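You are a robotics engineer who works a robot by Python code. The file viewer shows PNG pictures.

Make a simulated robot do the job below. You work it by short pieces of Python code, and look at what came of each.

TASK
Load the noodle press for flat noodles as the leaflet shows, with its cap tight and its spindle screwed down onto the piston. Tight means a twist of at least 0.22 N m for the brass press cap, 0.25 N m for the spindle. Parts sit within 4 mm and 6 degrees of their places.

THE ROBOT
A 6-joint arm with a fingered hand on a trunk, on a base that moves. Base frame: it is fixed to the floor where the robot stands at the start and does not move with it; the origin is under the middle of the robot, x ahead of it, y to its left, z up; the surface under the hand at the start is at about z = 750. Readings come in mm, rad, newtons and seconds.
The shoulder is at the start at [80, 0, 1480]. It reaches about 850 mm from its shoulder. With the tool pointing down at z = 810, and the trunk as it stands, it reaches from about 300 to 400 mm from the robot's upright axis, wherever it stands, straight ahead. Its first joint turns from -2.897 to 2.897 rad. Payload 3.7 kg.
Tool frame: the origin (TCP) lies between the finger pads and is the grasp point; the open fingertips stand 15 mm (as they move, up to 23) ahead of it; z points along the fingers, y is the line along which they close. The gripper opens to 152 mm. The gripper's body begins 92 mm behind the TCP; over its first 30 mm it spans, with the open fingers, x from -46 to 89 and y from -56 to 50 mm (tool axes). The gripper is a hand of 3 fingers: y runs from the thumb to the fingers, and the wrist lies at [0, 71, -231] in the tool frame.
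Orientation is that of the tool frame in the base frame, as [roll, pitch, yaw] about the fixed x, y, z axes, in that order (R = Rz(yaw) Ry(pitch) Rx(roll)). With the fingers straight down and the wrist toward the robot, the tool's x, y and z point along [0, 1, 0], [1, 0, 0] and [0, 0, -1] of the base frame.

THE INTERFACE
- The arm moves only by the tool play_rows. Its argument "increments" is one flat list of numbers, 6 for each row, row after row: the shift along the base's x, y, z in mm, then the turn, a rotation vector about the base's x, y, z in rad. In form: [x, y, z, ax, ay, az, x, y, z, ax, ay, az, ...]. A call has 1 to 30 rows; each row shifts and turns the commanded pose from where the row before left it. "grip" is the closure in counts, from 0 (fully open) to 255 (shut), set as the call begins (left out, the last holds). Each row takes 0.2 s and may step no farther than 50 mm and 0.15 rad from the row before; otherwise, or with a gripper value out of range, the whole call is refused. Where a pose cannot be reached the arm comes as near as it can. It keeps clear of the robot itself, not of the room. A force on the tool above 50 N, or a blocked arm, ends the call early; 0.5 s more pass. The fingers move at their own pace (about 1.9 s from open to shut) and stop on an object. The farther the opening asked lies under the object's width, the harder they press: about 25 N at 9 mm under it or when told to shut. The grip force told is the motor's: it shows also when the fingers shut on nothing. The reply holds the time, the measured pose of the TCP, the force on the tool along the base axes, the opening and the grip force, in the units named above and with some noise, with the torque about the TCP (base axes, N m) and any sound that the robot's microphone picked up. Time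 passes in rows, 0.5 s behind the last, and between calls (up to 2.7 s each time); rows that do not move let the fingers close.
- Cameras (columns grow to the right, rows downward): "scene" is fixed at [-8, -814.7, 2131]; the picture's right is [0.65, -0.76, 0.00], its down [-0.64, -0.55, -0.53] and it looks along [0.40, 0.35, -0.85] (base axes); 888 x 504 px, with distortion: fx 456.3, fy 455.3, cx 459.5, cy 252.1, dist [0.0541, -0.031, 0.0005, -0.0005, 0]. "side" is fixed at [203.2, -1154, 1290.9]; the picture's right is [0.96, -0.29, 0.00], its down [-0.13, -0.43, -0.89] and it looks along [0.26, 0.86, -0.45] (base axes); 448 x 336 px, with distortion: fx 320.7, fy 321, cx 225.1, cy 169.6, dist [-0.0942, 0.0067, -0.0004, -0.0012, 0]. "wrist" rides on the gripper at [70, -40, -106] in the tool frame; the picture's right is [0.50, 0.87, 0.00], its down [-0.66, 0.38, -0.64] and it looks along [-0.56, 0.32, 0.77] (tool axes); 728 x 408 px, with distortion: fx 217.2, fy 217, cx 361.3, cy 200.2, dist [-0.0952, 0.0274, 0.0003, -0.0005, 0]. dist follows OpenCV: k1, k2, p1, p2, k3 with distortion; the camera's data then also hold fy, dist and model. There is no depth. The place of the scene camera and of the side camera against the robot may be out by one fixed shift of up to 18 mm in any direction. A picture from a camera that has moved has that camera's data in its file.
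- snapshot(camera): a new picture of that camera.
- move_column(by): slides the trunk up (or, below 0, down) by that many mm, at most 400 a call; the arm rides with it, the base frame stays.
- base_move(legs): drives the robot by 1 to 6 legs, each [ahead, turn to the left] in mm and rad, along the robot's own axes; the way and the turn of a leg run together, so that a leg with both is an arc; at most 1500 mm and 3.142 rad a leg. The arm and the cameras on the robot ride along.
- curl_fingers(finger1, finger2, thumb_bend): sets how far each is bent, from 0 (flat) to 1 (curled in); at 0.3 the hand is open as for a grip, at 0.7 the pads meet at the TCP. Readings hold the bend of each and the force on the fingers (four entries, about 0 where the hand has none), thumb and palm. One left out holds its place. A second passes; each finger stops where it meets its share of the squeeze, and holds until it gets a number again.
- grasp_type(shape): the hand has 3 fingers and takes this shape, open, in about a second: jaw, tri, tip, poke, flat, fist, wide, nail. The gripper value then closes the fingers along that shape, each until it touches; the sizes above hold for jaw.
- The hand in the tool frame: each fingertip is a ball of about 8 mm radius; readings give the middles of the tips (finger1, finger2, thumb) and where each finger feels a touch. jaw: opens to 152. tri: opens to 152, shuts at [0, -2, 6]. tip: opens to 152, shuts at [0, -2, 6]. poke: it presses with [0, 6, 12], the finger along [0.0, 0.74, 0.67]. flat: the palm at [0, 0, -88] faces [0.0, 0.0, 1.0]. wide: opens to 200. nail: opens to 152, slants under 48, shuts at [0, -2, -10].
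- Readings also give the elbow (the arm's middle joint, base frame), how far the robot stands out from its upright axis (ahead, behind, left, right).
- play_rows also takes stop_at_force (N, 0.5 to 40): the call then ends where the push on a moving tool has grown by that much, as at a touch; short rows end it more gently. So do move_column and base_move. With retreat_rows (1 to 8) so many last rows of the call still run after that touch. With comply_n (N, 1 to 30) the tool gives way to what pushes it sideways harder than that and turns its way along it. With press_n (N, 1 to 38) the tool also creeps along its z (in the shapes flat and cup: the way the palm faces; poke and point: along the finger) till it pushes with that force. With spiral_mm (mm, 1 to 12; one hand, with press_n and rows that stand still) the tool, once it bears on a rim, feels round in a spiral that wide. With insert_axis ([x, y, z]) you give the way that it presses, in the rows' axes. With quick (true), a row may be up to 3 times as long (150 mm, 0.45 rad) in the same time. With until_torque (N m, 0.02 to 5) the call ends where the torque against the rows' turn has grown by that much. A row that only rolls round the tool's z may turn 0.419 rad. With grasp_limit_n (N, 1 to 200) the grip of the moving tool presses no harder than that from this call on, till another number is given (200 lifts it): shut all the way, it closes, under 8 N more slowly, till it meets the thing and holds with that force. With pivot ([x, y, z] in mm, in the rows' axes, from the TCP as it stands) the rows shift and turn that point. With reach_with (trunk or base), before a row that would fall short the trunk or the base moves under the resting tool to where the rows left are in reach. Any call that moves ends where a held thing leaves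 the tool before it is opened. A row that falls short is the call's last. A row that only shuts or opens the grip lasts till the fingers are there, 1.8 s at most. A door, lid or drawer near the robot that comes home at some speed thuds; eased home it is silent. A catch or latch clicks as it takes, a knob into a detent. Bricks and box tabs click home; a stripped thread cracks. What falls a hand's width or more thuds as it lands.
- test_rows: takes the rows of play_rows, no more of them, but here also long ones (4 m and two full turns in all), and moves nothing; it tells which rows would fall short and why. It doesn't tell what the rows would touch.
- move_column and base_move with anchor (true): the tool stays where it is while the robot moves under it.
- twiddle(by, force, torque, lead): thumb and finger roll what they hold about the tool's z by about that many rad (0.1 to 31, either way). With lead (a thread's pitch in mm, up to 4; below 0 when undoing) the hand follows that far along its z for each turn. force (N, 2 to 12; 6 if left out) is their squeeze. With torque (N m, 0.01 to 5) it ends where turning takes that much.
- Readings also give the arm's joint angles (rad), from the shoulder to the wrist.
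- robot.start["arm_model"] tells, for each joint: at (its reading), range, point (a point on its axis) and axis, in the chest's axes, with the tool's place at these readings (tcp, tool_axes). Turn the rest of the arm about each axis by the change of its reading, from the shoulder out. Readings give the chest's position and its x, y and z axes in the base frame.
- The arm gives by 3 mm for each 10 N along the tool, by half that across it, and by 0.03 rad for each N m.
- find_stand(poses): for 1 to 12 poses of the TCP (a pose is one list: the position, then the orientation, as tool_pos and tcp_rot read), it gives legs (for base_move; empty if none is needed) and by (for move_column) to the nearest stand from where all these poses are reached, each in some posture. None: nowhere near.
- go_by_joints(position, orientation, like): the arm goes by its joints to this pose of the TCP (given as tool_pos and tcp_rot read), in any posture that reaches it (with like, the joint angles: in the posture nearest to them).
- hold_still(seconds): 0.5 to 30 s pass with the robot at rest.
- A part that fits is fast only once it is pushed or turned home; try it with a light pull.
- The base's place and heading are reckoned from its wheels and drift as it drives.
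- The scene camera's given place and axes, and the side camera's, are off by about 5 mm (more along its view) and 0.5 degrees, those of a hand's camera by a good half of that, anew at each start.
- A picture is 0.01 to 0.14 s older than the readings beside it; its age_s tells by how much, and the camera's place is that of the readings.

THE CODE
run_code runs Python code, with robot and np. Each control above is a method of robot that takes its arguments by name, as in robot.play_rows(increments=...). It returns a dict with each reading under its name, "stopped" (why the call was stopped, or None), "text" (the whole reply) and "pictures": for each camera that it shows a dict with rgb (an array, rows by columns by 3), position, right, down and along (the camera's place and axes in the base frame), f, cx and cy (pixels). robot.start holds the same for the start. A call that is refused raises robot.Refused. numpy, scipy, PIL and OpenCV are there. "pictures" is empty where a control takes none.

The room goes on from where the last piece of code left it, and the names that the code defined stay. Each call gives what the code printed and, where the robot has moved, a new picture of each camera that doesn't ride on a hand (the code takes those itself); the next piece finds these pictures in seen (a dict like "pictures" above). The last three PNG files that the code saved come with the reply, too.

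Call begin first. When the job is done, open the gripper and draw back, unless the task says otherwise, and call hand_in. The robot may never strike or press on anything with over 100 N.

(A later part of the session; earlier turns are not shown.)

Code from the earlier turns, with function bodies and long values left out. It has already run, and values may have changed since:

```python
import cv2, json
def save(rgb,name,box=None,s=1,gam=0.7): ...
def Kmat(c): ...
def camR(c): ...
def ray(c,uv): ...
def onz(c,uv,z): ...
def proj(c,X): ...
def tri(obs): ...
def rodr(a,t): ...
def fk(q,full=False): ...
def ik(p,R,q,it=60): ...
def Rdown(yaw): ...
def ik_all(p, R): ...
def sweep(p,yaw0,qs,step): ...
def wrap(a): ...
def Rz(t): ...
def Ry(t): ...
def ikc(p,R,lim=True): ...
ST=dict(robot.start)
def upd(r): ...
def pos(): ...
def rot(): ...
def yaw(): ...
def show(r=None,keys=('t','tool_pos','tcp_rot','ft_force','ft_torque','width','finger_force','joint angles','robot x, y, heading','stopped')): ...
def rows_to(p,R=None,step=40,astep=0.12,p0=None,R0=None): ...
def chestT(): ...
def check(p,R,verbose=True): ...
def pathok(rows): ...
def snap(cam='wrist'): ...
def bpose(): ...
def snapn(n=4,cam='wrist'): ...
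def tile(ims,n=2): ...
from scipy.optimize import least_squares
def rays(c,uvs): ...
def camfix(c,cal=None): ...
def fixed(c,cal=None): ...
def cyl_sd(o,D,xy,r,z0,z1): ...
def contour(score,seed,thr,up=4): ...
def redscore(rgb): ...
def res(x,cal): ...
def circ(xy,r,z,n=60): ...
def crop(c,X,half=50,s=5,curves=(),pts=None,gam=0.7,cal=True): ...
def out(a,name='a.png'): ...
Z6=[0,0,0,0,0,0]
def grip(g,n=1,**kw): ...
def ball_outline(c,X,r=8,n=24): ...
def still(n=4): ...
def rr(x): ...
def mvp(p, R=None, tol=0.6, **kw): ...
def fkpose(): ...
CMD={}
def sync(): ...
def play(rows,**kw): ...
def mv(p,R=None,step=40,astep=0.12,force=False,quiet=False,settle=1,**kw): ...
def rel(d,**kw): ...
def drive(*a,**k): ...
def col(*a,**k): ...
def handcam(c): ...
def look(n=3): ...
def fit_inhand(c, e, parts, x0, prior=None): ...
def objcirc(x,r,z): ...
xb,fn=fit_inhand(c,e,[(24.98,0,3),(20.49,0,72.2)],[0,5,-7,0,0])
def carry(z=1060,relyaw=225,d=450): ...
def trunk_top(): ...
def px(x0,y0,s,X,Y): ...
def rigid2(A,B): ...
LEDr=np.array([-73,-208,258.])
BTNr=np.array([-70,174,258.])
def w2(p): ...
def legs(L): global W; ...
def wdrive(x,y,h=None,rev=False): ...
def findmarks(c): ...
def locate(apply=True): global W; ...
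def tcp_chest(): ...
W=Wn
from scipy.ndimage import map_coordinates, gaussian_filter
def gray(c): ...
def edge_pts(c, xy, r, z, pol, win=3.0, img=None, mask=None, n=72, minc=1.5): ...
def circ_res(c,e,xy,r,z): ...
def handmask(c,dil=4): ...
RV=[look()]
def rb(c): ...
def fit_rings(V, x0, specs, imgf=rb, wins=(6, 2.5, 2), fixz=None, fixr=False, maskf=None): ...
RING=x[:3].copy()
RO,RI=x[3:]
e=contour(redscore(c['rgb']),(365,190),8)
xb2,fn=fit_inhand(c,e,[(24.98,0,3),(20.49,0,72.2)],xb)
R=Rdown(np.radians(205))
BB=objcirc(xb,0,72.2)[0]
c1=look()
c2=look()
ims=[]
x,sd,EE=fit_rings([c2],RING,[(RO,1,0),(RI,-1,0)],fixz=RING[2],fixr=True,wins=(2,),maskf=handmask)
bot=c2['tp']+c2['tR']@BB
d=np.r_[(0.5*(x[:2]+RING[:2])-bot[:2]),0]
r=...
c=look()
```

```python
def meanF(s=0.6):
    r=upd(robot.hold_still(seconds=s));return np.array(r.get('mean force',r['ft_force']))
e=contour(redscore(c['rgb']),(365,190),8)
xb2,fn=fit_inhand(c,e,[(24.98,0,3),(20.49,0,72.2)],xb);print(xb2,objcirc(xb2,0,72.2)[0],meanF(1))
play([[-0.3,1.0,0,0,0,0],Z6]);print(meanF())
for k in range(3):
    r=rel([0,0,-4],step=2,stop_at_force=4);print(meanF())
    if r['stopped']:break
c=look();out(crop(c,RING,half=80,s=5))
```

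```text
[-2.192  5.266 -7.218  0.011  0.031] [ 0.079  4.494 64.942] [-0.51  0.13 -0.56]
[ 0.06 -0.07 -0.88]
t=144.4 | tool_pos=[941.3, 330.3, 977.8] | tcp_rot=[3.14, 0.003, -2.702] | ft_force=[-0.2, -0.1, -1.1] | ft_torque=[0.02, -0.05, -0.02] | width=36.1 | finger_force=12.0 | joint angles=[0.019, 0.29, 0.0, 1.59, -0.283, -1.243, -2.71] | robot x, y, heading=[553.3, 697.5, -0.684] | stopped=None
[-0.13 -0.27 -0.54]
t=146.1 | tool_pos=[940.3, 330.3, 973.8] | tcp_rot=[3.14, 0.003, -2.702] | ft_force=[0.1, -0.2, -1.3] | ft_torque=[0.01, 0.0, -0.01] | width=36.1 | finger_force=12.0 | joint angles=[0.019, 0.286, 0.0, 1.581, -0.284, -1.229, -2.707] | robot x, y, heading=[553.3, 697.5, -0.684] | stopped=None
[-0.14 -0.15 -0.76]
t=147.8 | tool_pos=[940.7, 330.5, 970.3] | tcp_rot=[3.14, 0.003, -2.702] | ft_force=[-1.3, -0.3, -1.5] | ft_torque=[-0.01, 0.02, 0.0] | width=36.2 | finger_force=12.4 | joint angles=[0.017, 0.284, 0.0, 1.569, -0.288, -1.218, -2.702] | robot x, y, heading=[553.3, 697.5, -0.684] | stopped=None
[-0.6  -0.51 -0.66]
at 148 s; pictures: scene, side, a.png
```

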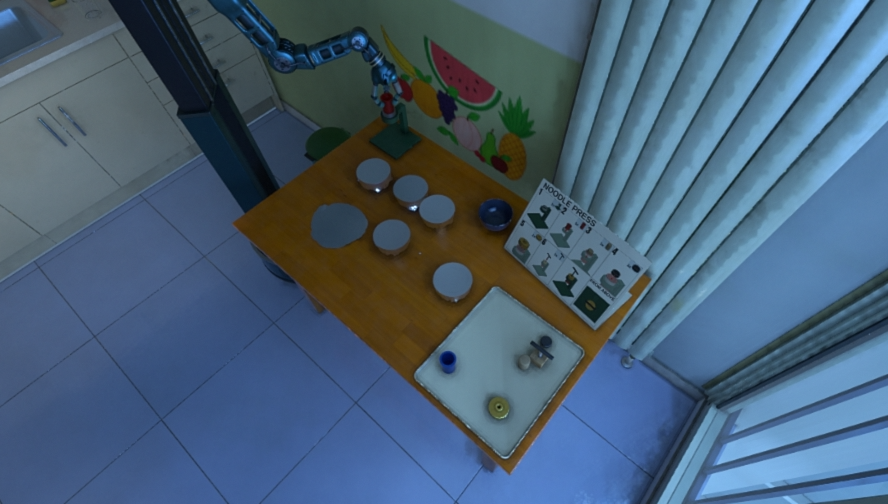

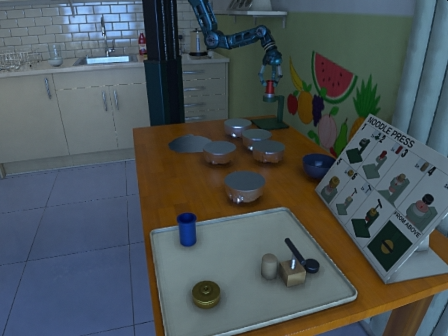

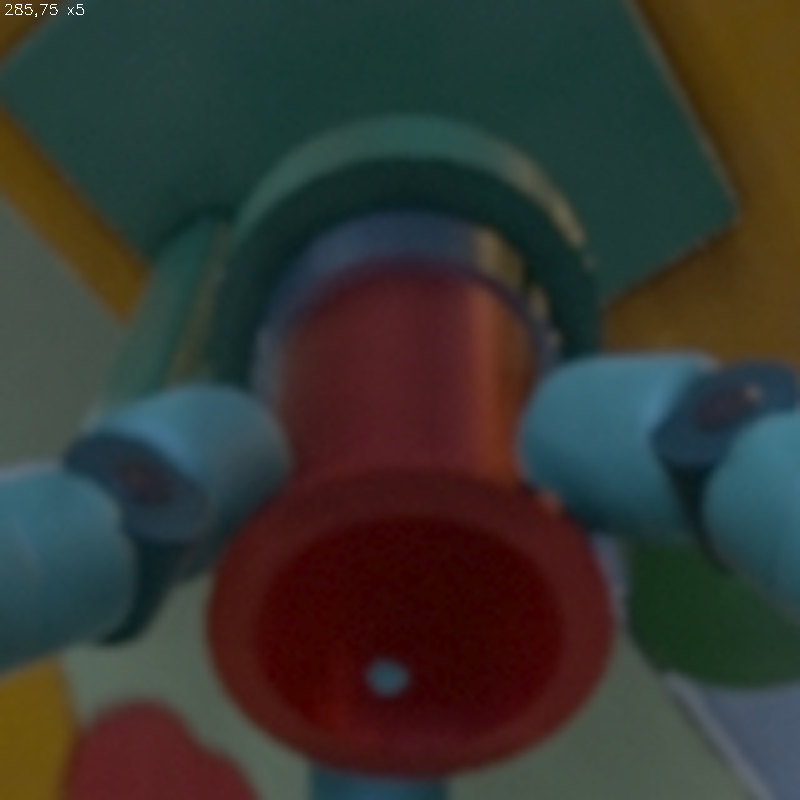

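```python
def descend_follow(zt,stepz=6,f0=np.array([0,0,-0.6]),gain=0.7,fstop=4):
    while CMD['p'][2]>zt+0.3:
        F=meanF()-f0;d=np.clip(F[:2]*gain,-1,1)*(np.linalg.norm(F[:2])>0.3)
        dz=min(stepz,CMD['p'][2]-zt)
        r=play([[d[0],d[1],0,0,0,0]]+[[0,0,-dz/2,0,0,0]]*2+[Z6],stop_at_force=fstop)
        print(F,CMD['p'],r['stopped'])
        if r['stopped']: return r
    return r
r=descend_follow(935.5)
print(meanF())
c=look();out(crop(c,RING,half=80,s=5))
```

```text
[-0.68 -0.3  -0.05] [940.5   329.047 962.948] None
[-0.2  -0.89  1.31] [940.36  328.424 956.948] None
[ 0.   -0.38 -0.17] [940.36  328.158 950.948] None
[-0.19  0.08  0.04] [940.36  328.158 944.948] None
[-0.18 -0.56 -0.38] [940.234 327.766 938.948] None
[ 0.64  1.25 -0.13] [940.682 328.641 935.5  ] None
[ 0.03  0.47 -0.8 ]
at 160 s; pictures: scene, side, a.png
```

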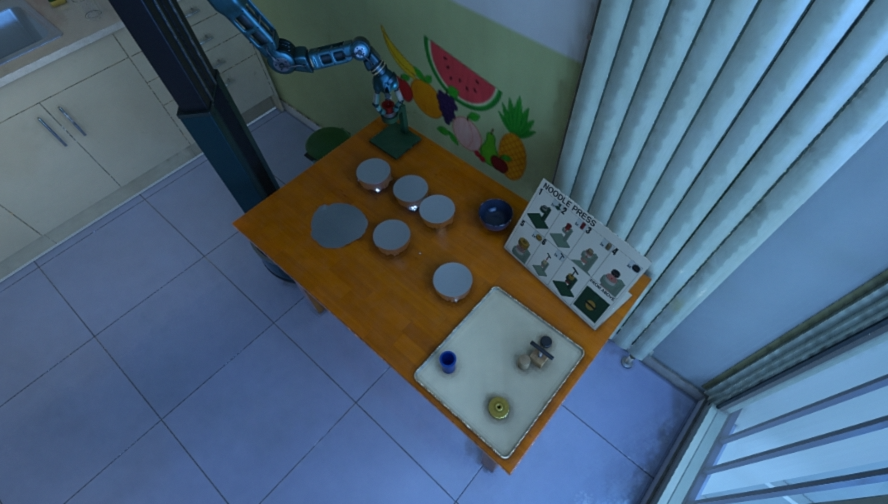

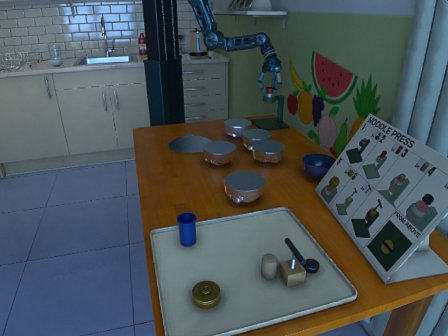

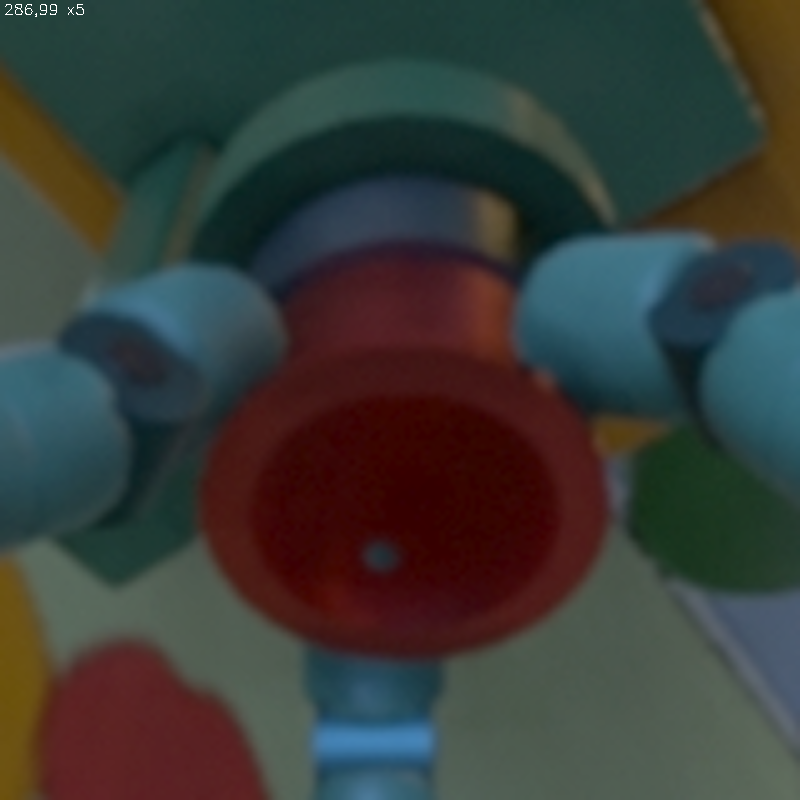

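```python
for g in (185,178,171,164,157,150,110):
    r=grip(g,1);show(r,('width','finger_force','ft_force','stopped'))
c=look();ims=[crop(c,RING,half=80,s=4)]
mv([RING[0],RING[1],990],step=15);c=look();ims.append(crop(c,RING,half=80,s=4));BV=[c]
for yw in (205,150):
    R=Rdown(np.radians(yw));p=RING-R@np.array([55,-32,0]);p[2]=980
    mv(p,R,settle=2,quiet=True);c=look();BV.append(c);ims.append(crop(c,RING,half=80,s=4))
out(tile(ims,2))
```

```text
width=40.7 | finger_force=0.0 | ft_force=[-0.5, -0.3, -0.7] | stopped=None
width=46.6 | finger_force=0.0 | ft_force=[0.8, 0.5, -0.2] | stopped=None
width=48.7 | finger_force=0.0 | ft_force=[0.3, 0.0, 0.2] | stopped=None
width=52.6 | finger_force=0.0 | ft_force=[1.1, -0.2, -0.2] | stopped=None
width=56.3 | finger_force=0.1 | ft_force=[0.3, 0.1, 0.0] | stopped=None
width=61.4 | finger_force=0.0 | ft_force=[0.4, -0.3, -1.1] | stopped=None
width=85.6 | finger_force=0.0 | ft_force=[0.5, -0.4, -0.3] | stopped=None
t=166.6 | tool_pos=[939.4, 335.5, 990.2] | tcp_rot=[3.14, 0.003, -2.702] | ft_force=[-0.2, 0.5, 0.2] | ft_torque=[0.01, 0.01, 0.0] | width=85.3 | finger_force=0.1 | joint angles=[0.009, 0.284, 0.0, 1.649, -0.284, -1.297, -2.716] | robot x, y, heading=[553.3, 697.5, -0.684] | stopped=None
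at 170 s; pictures: scene, side, a.png
```

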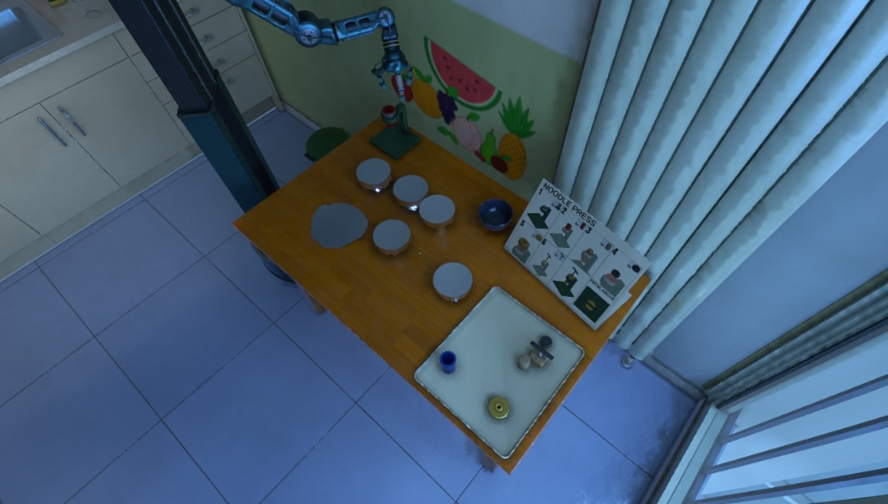

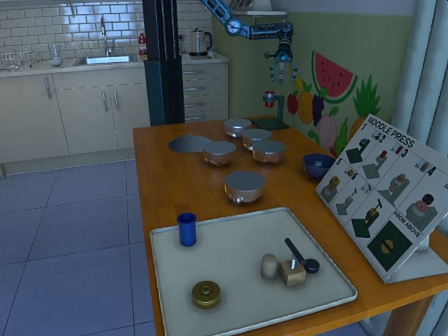

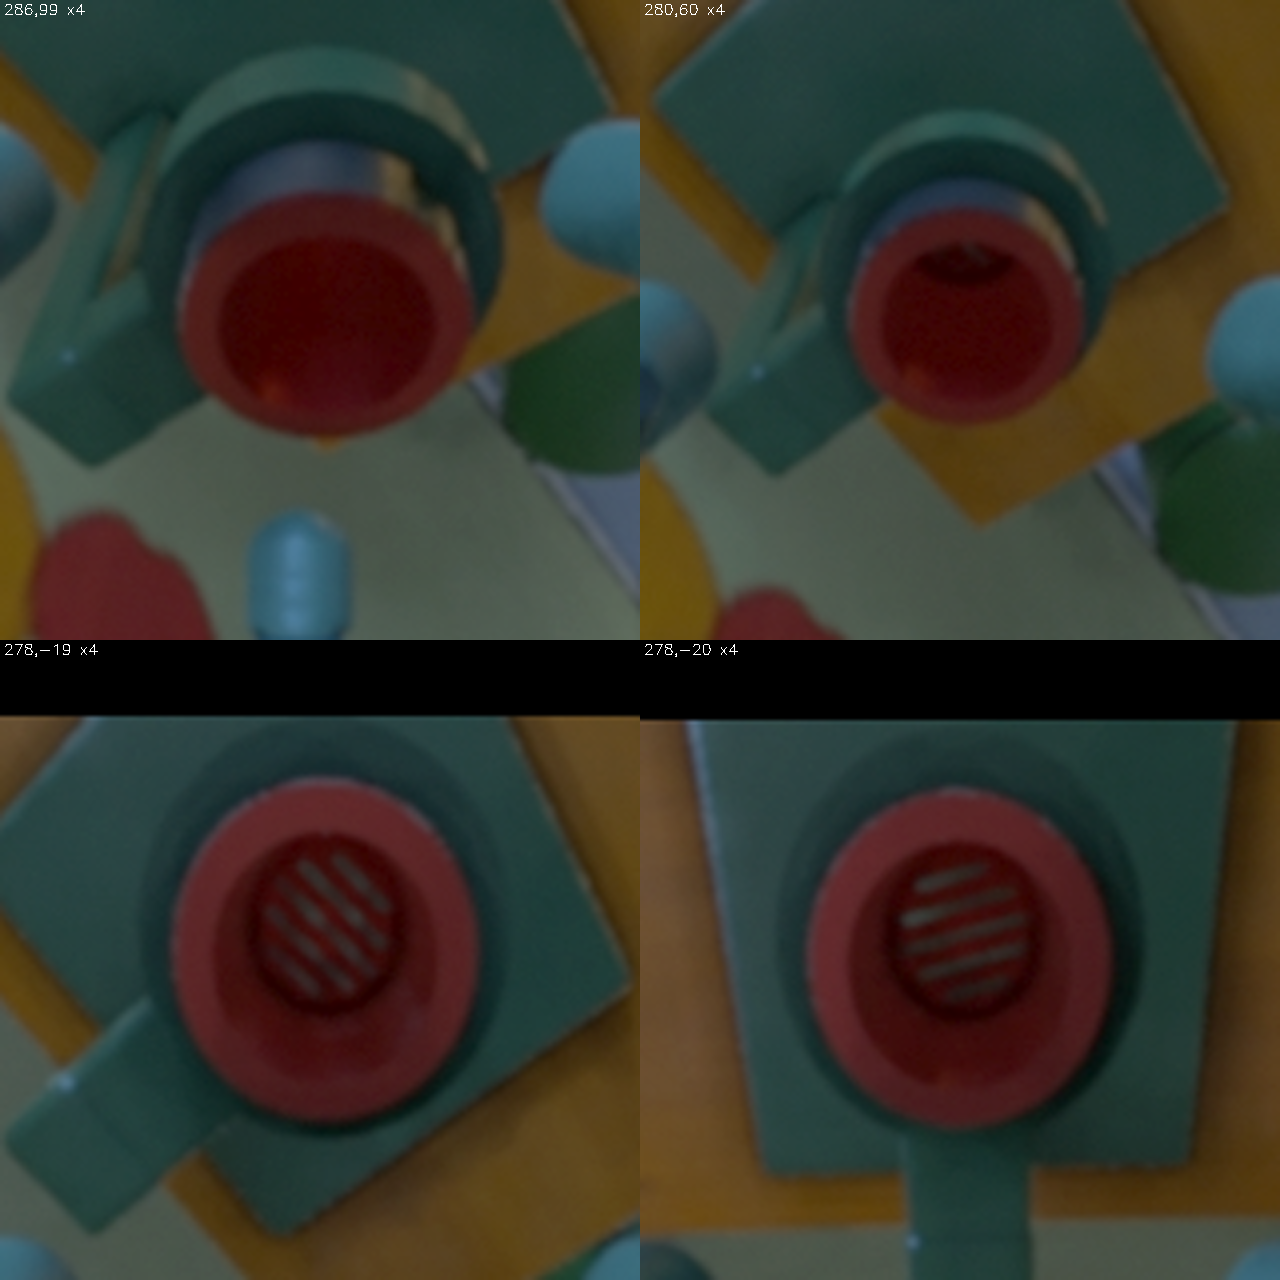

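```python
def redimg(c): a=c['rgb'].astype(float);return a[...,0]*2-a[...,1]
def redimg2(c): a=c['rgb'].astype(float);return a[...,0]+a[...,1]+a[...,2]
xo,sd,_=fit_rings(BV,RING+[0,0,3],[(25,1,0)],imgf=lambda c:redscore(c['rgb']),wins=(4,2.5));print(xo,sd)
xi,sd,_=fit_rings(BV,RING+[0,0,3],[(18.6,-1,0)],imgf=redimg2,wins=(4,2.5));print(xi,sd)
cc,A=chestT();print('ring in chest',A.T@(RING-cc))
RING_W=w2(np.r_[(A.T@(RING-cc))[:2],RING[2]]);print(RING_W,W)
mv([*CMD['p'][:2],1060]);carry()
legs([[-280,0]])
wdrive(-130,720,rev=True)
c=locate()
```

```text
[939.923 335.072 919.293  25.704] 0.21291239807476764
[939.718 334.707 921.186  18.806] 0.3199716520363756
ring in chest [ 529.796  -35.555 -559.899]
[880.41  306.209 918.951] [502.169 678.878  -0.711]
t=170.7 | tool_pos=[1001.1, 335.6, 1063.8] | tcp_rot=[-3.14, -0.001, 2.615] | ft_force=[-1.0, 0.2, 0.2] | ft_torque=[-0.03, 0.01, 0.03] | width=85.4 | finger_force=0.0 | joint angles=[-0.155, 0.656, 0.0, 1.29, -0.735, -1.854, -1.82] | robot x, y, heading=[553.3, 697.5, -0.684] | stopped=None
t=172.4 | tool_pos=[899.2, 412.8, 1061.8] | tcp_rot=[-3.139, -0.003, -3.042] | ft_force=[-0.1, -0.6, -0.5] | ft_torque=[-0.01, -0.01, 0.01] | width=85.4 | finger_force=0.1 | joint angles=[-0.157, 0.194, 0.0, 2.072, -0.564, -1.772, -2.456] | robot x, y, heading=[553.3, 697.5, -0.684] | stopped=None
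legs [[-280, 0]] cmd [290.004 861.597  -0.711] odo [290.477 860.052  -0.712] None width 85.4
legs [[0.0, 1.035], [-443.209, 0.0]] cmd [-130.     720.       0.323] odo [-124.505  728.554    0.309] None width 85.4
marks [array([210.667, 330.667]), None]
at 180 s; pictures: scene, side
```

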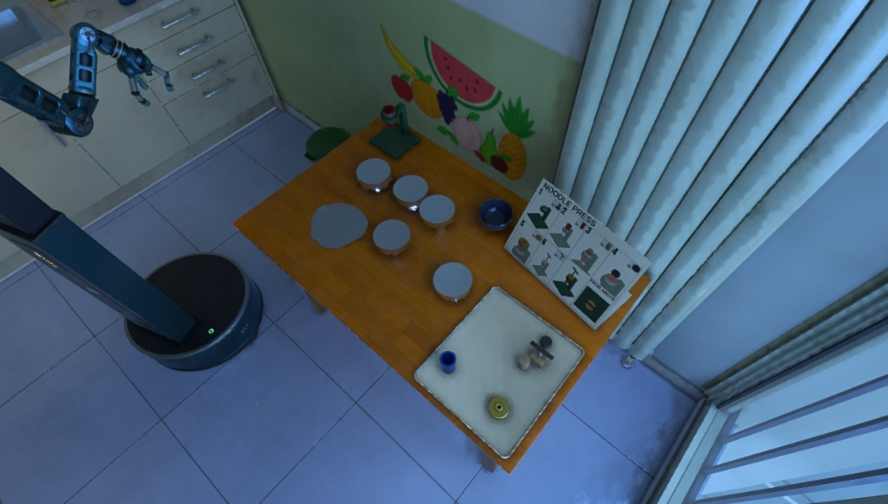

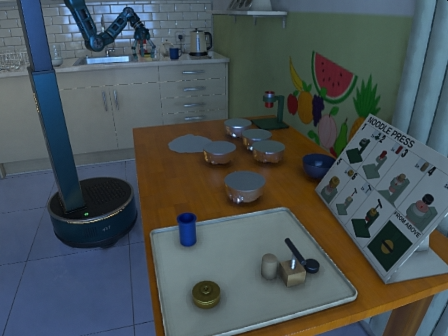

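```python
print(onz(c,(210.7,330.7),258),w2(LEDr))
W[:2]+=(onz(c,(210.7,330.7),258)-w2(LEDr))[:2]
wdrive(-130,100)
c=locate()
out(crop(c,proj(c,w2(np.array([0,0,258.])))[0],half=80,s=4,cal=False,curves=[[w2(LEDr),w2(BTNr)]]))
```

```text
[-121.425  502.212  258.   ] [-132.012  503.89   258.   ]
legs [[0.0, -1.908], [622.741, 0.0]] cmd [-130.     100.      -1.592] odo [-85.683  91.793  -1.517] None width 85.4
marks [array([223.267, 414.933]), array([300.49 , 342.172])]
W [-107.842   95.897   -1.555] -> [-78.539  92.685  -1.538] dist 381.8130237179174
at 189 s; pictures: scene, side, a.png
```

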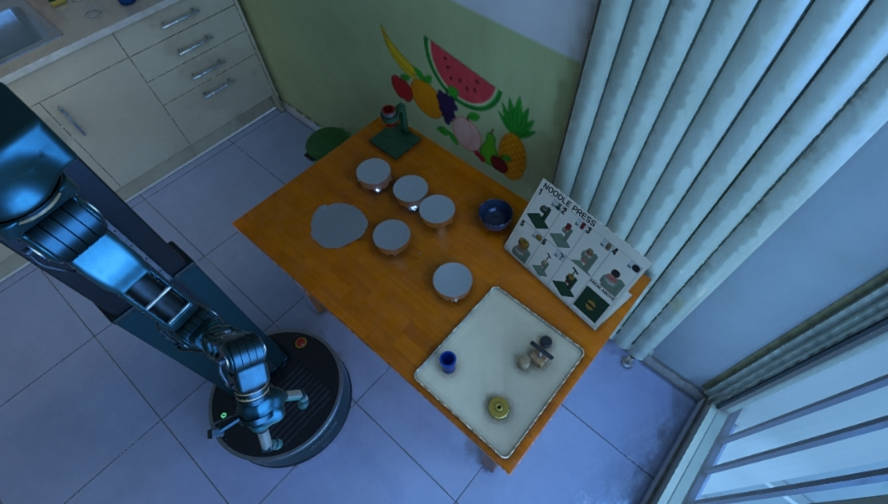

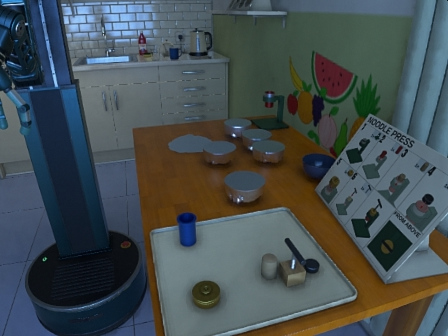

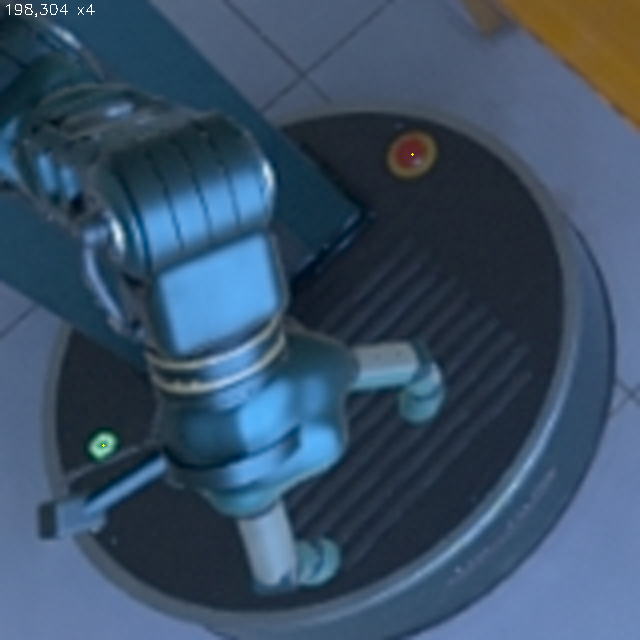

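```python
wdrive(50,-385,np.radians(-30))
c=locate()
def w2o(X):
    # world (scene camera) point -> present base-frame reading
    q=Rz(W[2]).T@(np.array(X,float)-[W[0],W[1],0]);b=bpose();return Rz(b[2])@q+[b[0],b[1],0]
def oyaw(deg): return np.radians(deg)+bpose()[2]-W[2]
print(bpose(),W)
col(-130)
DO=w2o([459,-659,795]);print(DO)
TV=[look()]
save(TV[0]['rgb'],'a.png',None,2)
```

```text
legs [[0.0, 0.23], [494.677, 0.0], [0.0, 0.784]] cmd [  50.    -385.      -0.524] odo [  46.207 -387.039   -0.54 ] None width 85.4
marks [None, array([349.2  , 403.427])]
[ 112.7 -374.7   -0.5] [  48.103 -386.019   -0.532]
t=196.7 | tool_pos=[506.2, -592.8, 932.2] | chest position=[113.8, -374.6, 1350.1] | stopped=None
[ 531.595 -635.242  795.   ]
at 197 s; pictures: scene, side, a.png
```

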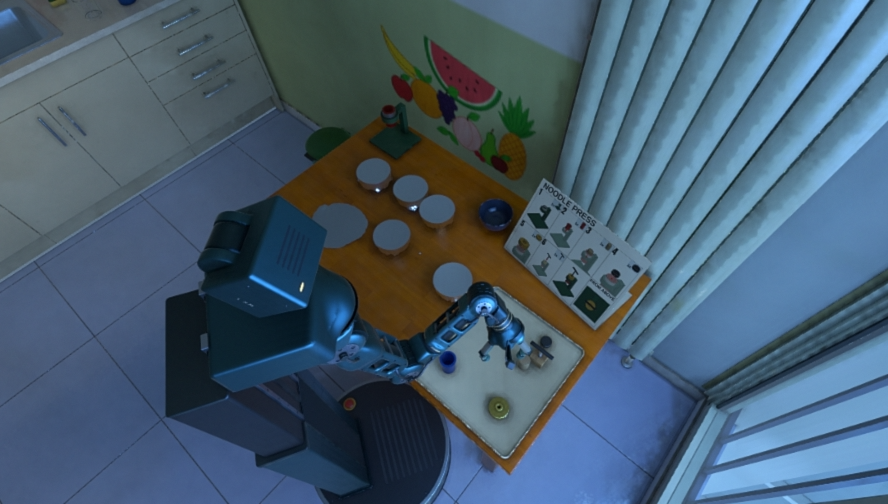

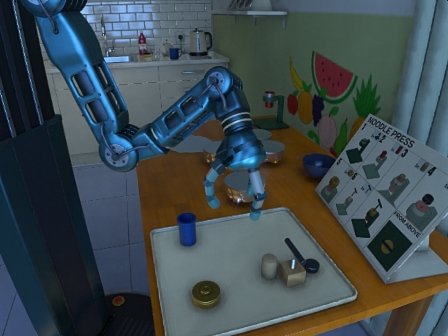

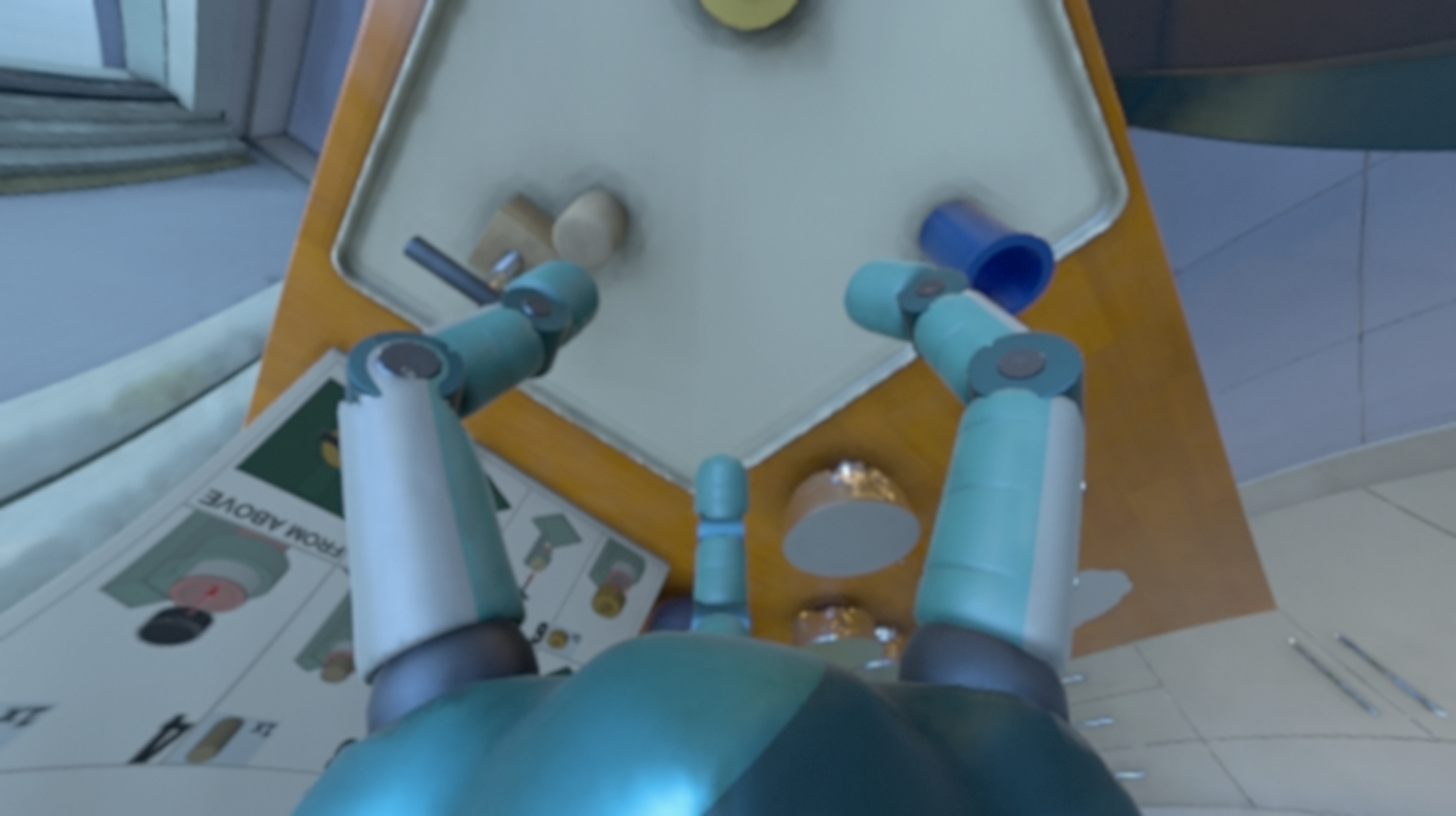

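```python
DO=onz(fixed(TV[0]),(291,119),800);print(DO)
grip(40,1)
for (dx,dy,z,yw) in [(0,0,880,200),(60,0,880,170),(70,30,880,215),(60,-10,885,140),(20,-40,880,185)]:
    try:
        mv([DO[0]+dx,DO[1]+dy,z],Rdown(np.radians(yw)),quiet=True,settle=2);TV.append(look())
    except Exception as e: print(e)
out(tile([crop(v,DO+[45,-15,-10],half=100,s=3) for v in TV],3))
```

```text
[ 562.977 -647.262  800.   ]
at 207 s; pictures: scene, side, a.png
```

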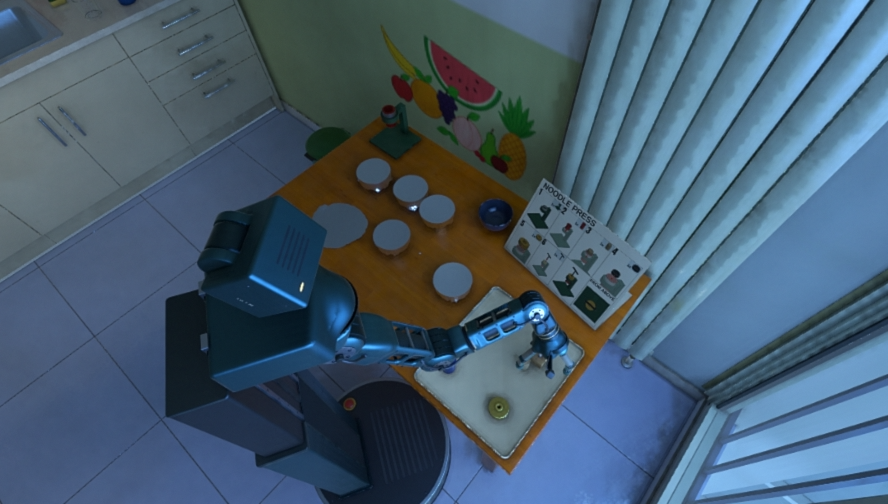

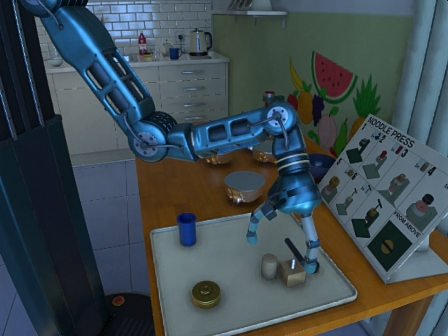

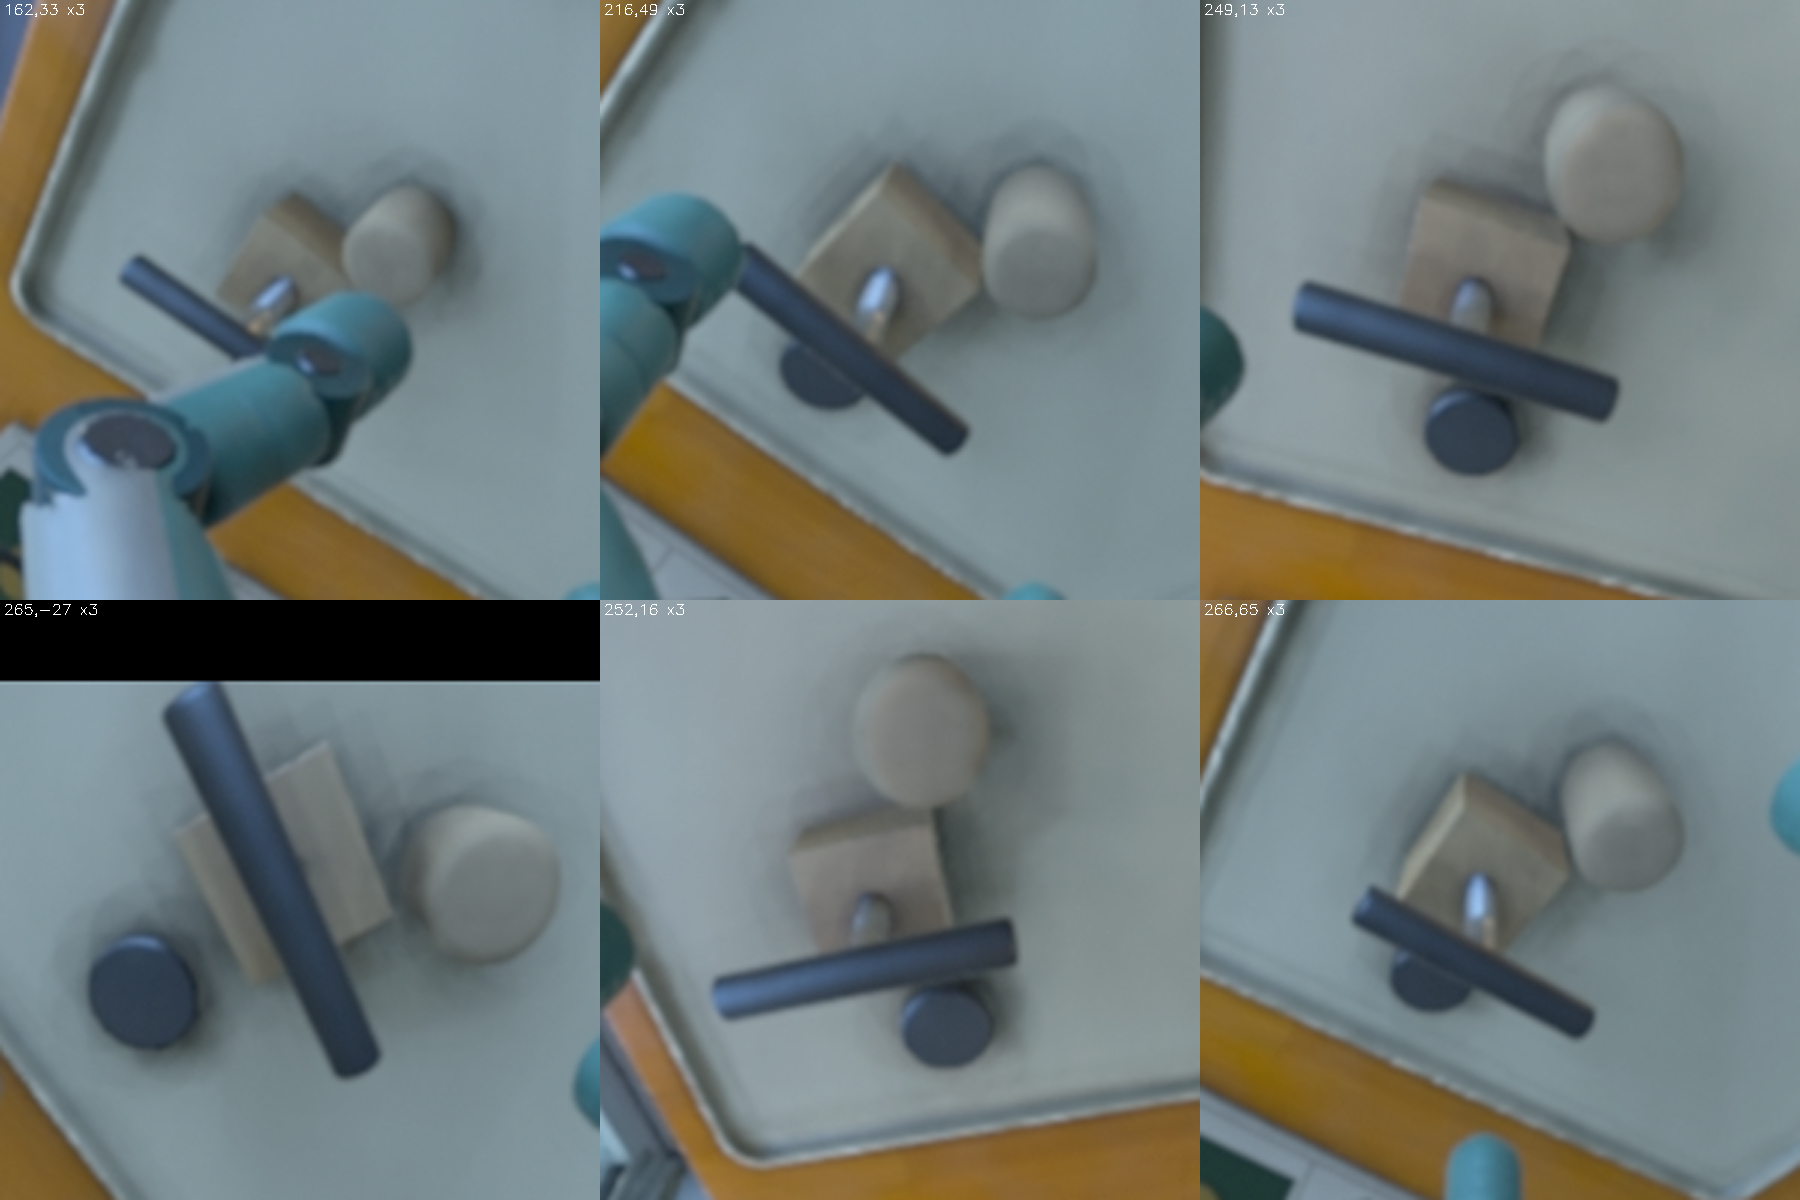

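```python
ORG=[(162,33),(216,49),(249,13),(265,-27),(252,16),(266,65)]
def T3(*obs): return tri([(fixed(TV[i]),px(*ORG[i],3,X-600*(i%3),Y-600*(i//3))) for i,X,Y in obs])
EA=T3((0,130,267),(2,1300,305),(3,190,693),(4,717,1000),(5,1363,903));EB=T3((1,958,441),(2,1612,400),(3,358,1066),(4,1013,941),(5,1585,1026))
print('bar',EA,EB,np.linalg.norm(EA[0]-EB[0]))
print('block corners',T3((3,326,742),(4,790,852),(2,1424,205),(1,888,195)),T3((3,392,916),(4,934,830),(2,1567,245),(5,1566,868)))
print('hole',T3((0,282,290),(1,882,281),(2,1473,294),(4,871,908),(5,1479,888)))
def sil_pts(c,sdf,center,img,pol,win=3,half=70,mask=None,minc=0.8,up=2):
    cc=fixed(c);u=proj(cc,center)[0];x0,y0=u[0]-half,u[1]-half
    gx,gy=np.meshgrid(np.arange(0,2*half,1/up)+x0,np.arange(0,2*half,1/up)+y0)
    o,Rc=camfix(c);S=sdf(o,rays(c,np.c_[gx.ravel(),gy.ravel()])@Rc.T).reshape(gx.shape)
    cs,_=cv2.findContours((S<0).astype(np.uint8),cv2.RETR_EXTERNAL,cv2.CHAIN_APPROX_NONE)
    k=np.vstack([q[::4,0] for q in cs]);gyy,gxx=np.gradient(S);N=np.c_[gxx[k[:,1],k[:,0]],gyy[k[:,1],k[:,0]]];N/=np.linalg.norm(N,axis=1)[:,None]+1e-9
    P0=k/up+[x0,y0];g=gaussian_filter(img,0.6);ts=np.arange(-win,win+.01,0.1);o_=[]
    for p_,n_ in zip(P0,N):
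        if not(4<p_[0]<723 and 4<p_[1]<403): continue
        if mask is not None and mask[int(p_[1]),int(p_[0])]: continue
        q=p_+ts[:,None]*n_;v=map_coordinates(g,[q[:,1],q[:,0]],order=1);d=-pol*gaussian_filter(np.gradient(v,0.1),5);j=d.argmax()
        if 2<j<len(ts)-3 and d[j]>minc:o_.append(q[j])
    return np.array(o_).reshape(-1,2)
def fit_sil(V,model,x0,center,imgf,pol,wins=(7,3,2),prior=None,maskf=None,minc=0.8,half=70):
    x=np.array(x0,float)
    for win in wins:
        EE=[sil_pts(v,lambda o,D:model(x,o,D),center(x),imgf(v),pol,win,half,None if maskf is None else maskf(v),minc) for v in V]
        RR=[(camfix(v)[0],rays(v,e)@camfix(v)[1].T) for v,e in zip(V,EE) if len(e)]
        f=least_squares(lambda y:np.concatenate([model(y,o,D) for o,D in RR]+([prior(y)] if prior else [])),x,loss='soft_l1',f_scale=0.4);x=f.x
    return x,np.median(np.abs(f.fun)),EE
cylm=lambda x,o,D:cyl_sd(o,D,x[:2],x[2],x[3],x[4])
def rmb(c): a=c['rgb'].astype(float);return a[...,0]-a[...,2]
xd,sd,Ed=fit_sil(TV,cylm,[*DO[:2],17,755,800],lambda x:[x[0],x[1],780],rmb,1);print('dough',xd,sd)
PI=T3((2,1472,433),(3,143,993),(4,947,1027))[0];print(PI)
xp,sd,Ep=fit_sil(TV[2:5],cylm,[*PI[:2],16,755,768],lambda x:[x[0],x[1],760],gray,-1,prior=lambda y:[(y[3]-755)*10]);print('piston',xp,sd)
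out(tile([crop(v,[xd[0],xd[1],780],half=40,s=6,pts=e,curves=[circ(xd,xd[2],xd[3]),circ(xd,xd[2],xd[4])]) for v,e in zip(TV,Ed)]+[crop(v,[xp[0],xp[1],760],half=40,s=6,pts=e,curves=[circ(xp,xp[2],xp[3]),circ(xp,xp[2],xp[4])]) for v,e in zip(TV[2:5],Ep)],3))
```

```text
bar (array([ 608.858, -709.428,  835.974]), [1.0, 0.2, 0.8, 1.7, 0.4]) (array([ 607.23 , -631.707,  835.93 ]), [1.2, 0.3, 1.0, 1.0, 0.5]) 77.73721971737666
block corners (array([ 587.512, -691.126,  789.76 ]), [0.9, 1.1, 2.0, 2.8]) (array([ 587.587, -649.215,  785.723]), [1.8, 2.2, 0.8, 1.5])
hole (array([ 608.278, -671.616,  789.951]), [0.8, 0.7, 0.3, 0.7, 0.3])
dough [ 562.737 -646.238   17.128  757.084  802.625] 0.41987585539880795
[ 665.871 -656.696  768.775]
piston [ 669.391 -655.225   16.926  755.006  766.333] 0.3772504779826841
at 207 s; pictures: a.png
```

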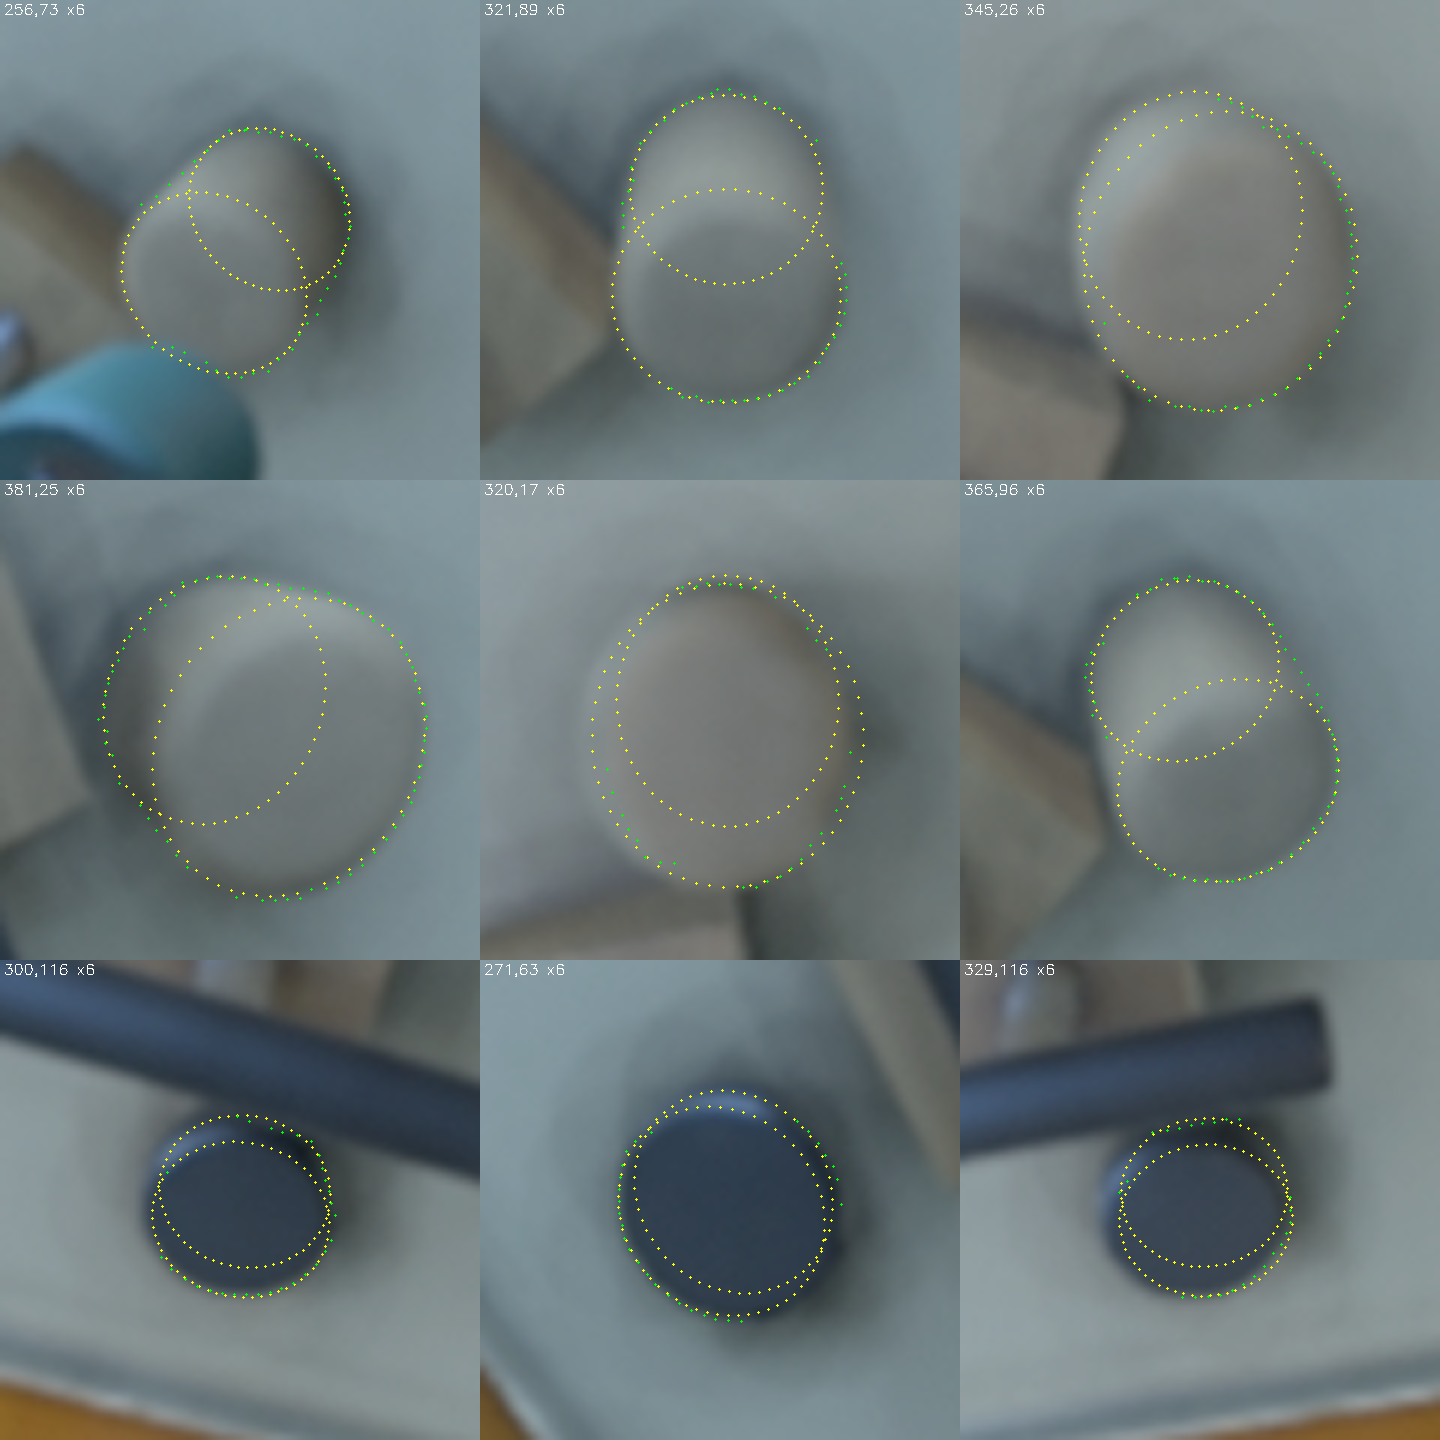

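```python
upd(robot.grasp_type(shape='tri'))
R=Rdown(np.radians(195))
mv([xd[0],xd[1],875],R,quiet=True)
grip(168,1)
mv([xd[0],xd[1],835],R,step=10,settle=2,stop_at_force=3)
c=look();x1,sd,e=fit_sil([c],cylm,xd,lambda x:[x[0],x[1],780],rmb,1,wins=(3,2),prior=lambda y:(y[2:]-xd[2:])*10);print(x1,sd,c['tp'],CMD['p'],ST['width'])
out(crop(c,[xd[0],xd[1],790],half=110,s=4,pts=e[0],curves=[circ(xd,xd[2],xd[3]),circ(xd,xd[2],xd[4])]))
```

```text
t=214.0 | tool_pos=[562.6, -645.5, 834.1] | tcp_rot=[3.14, -0.005, -2.882] | ft_force=[0.4, -0.2, -0.2] | ft_torque=[-0.04, 0.02, 0.0] | width=51.5 | finger_force=0.2 | joint angles=[-0.082, 0.3, 0.0, 1.517, -0.534, -1.367, -2.271] | robot x, y, heading=[112.7, -374.7, -0.502] | stopped=None
[ 562.504 -646.293   17.175  757.088  802.623] 0.17538781260919684 [ 562.148 -645.541  834.1  ] [ 562.737 -646.238  835.   ] 51.5
at 214 s; pictures: scene, side, a.png
```

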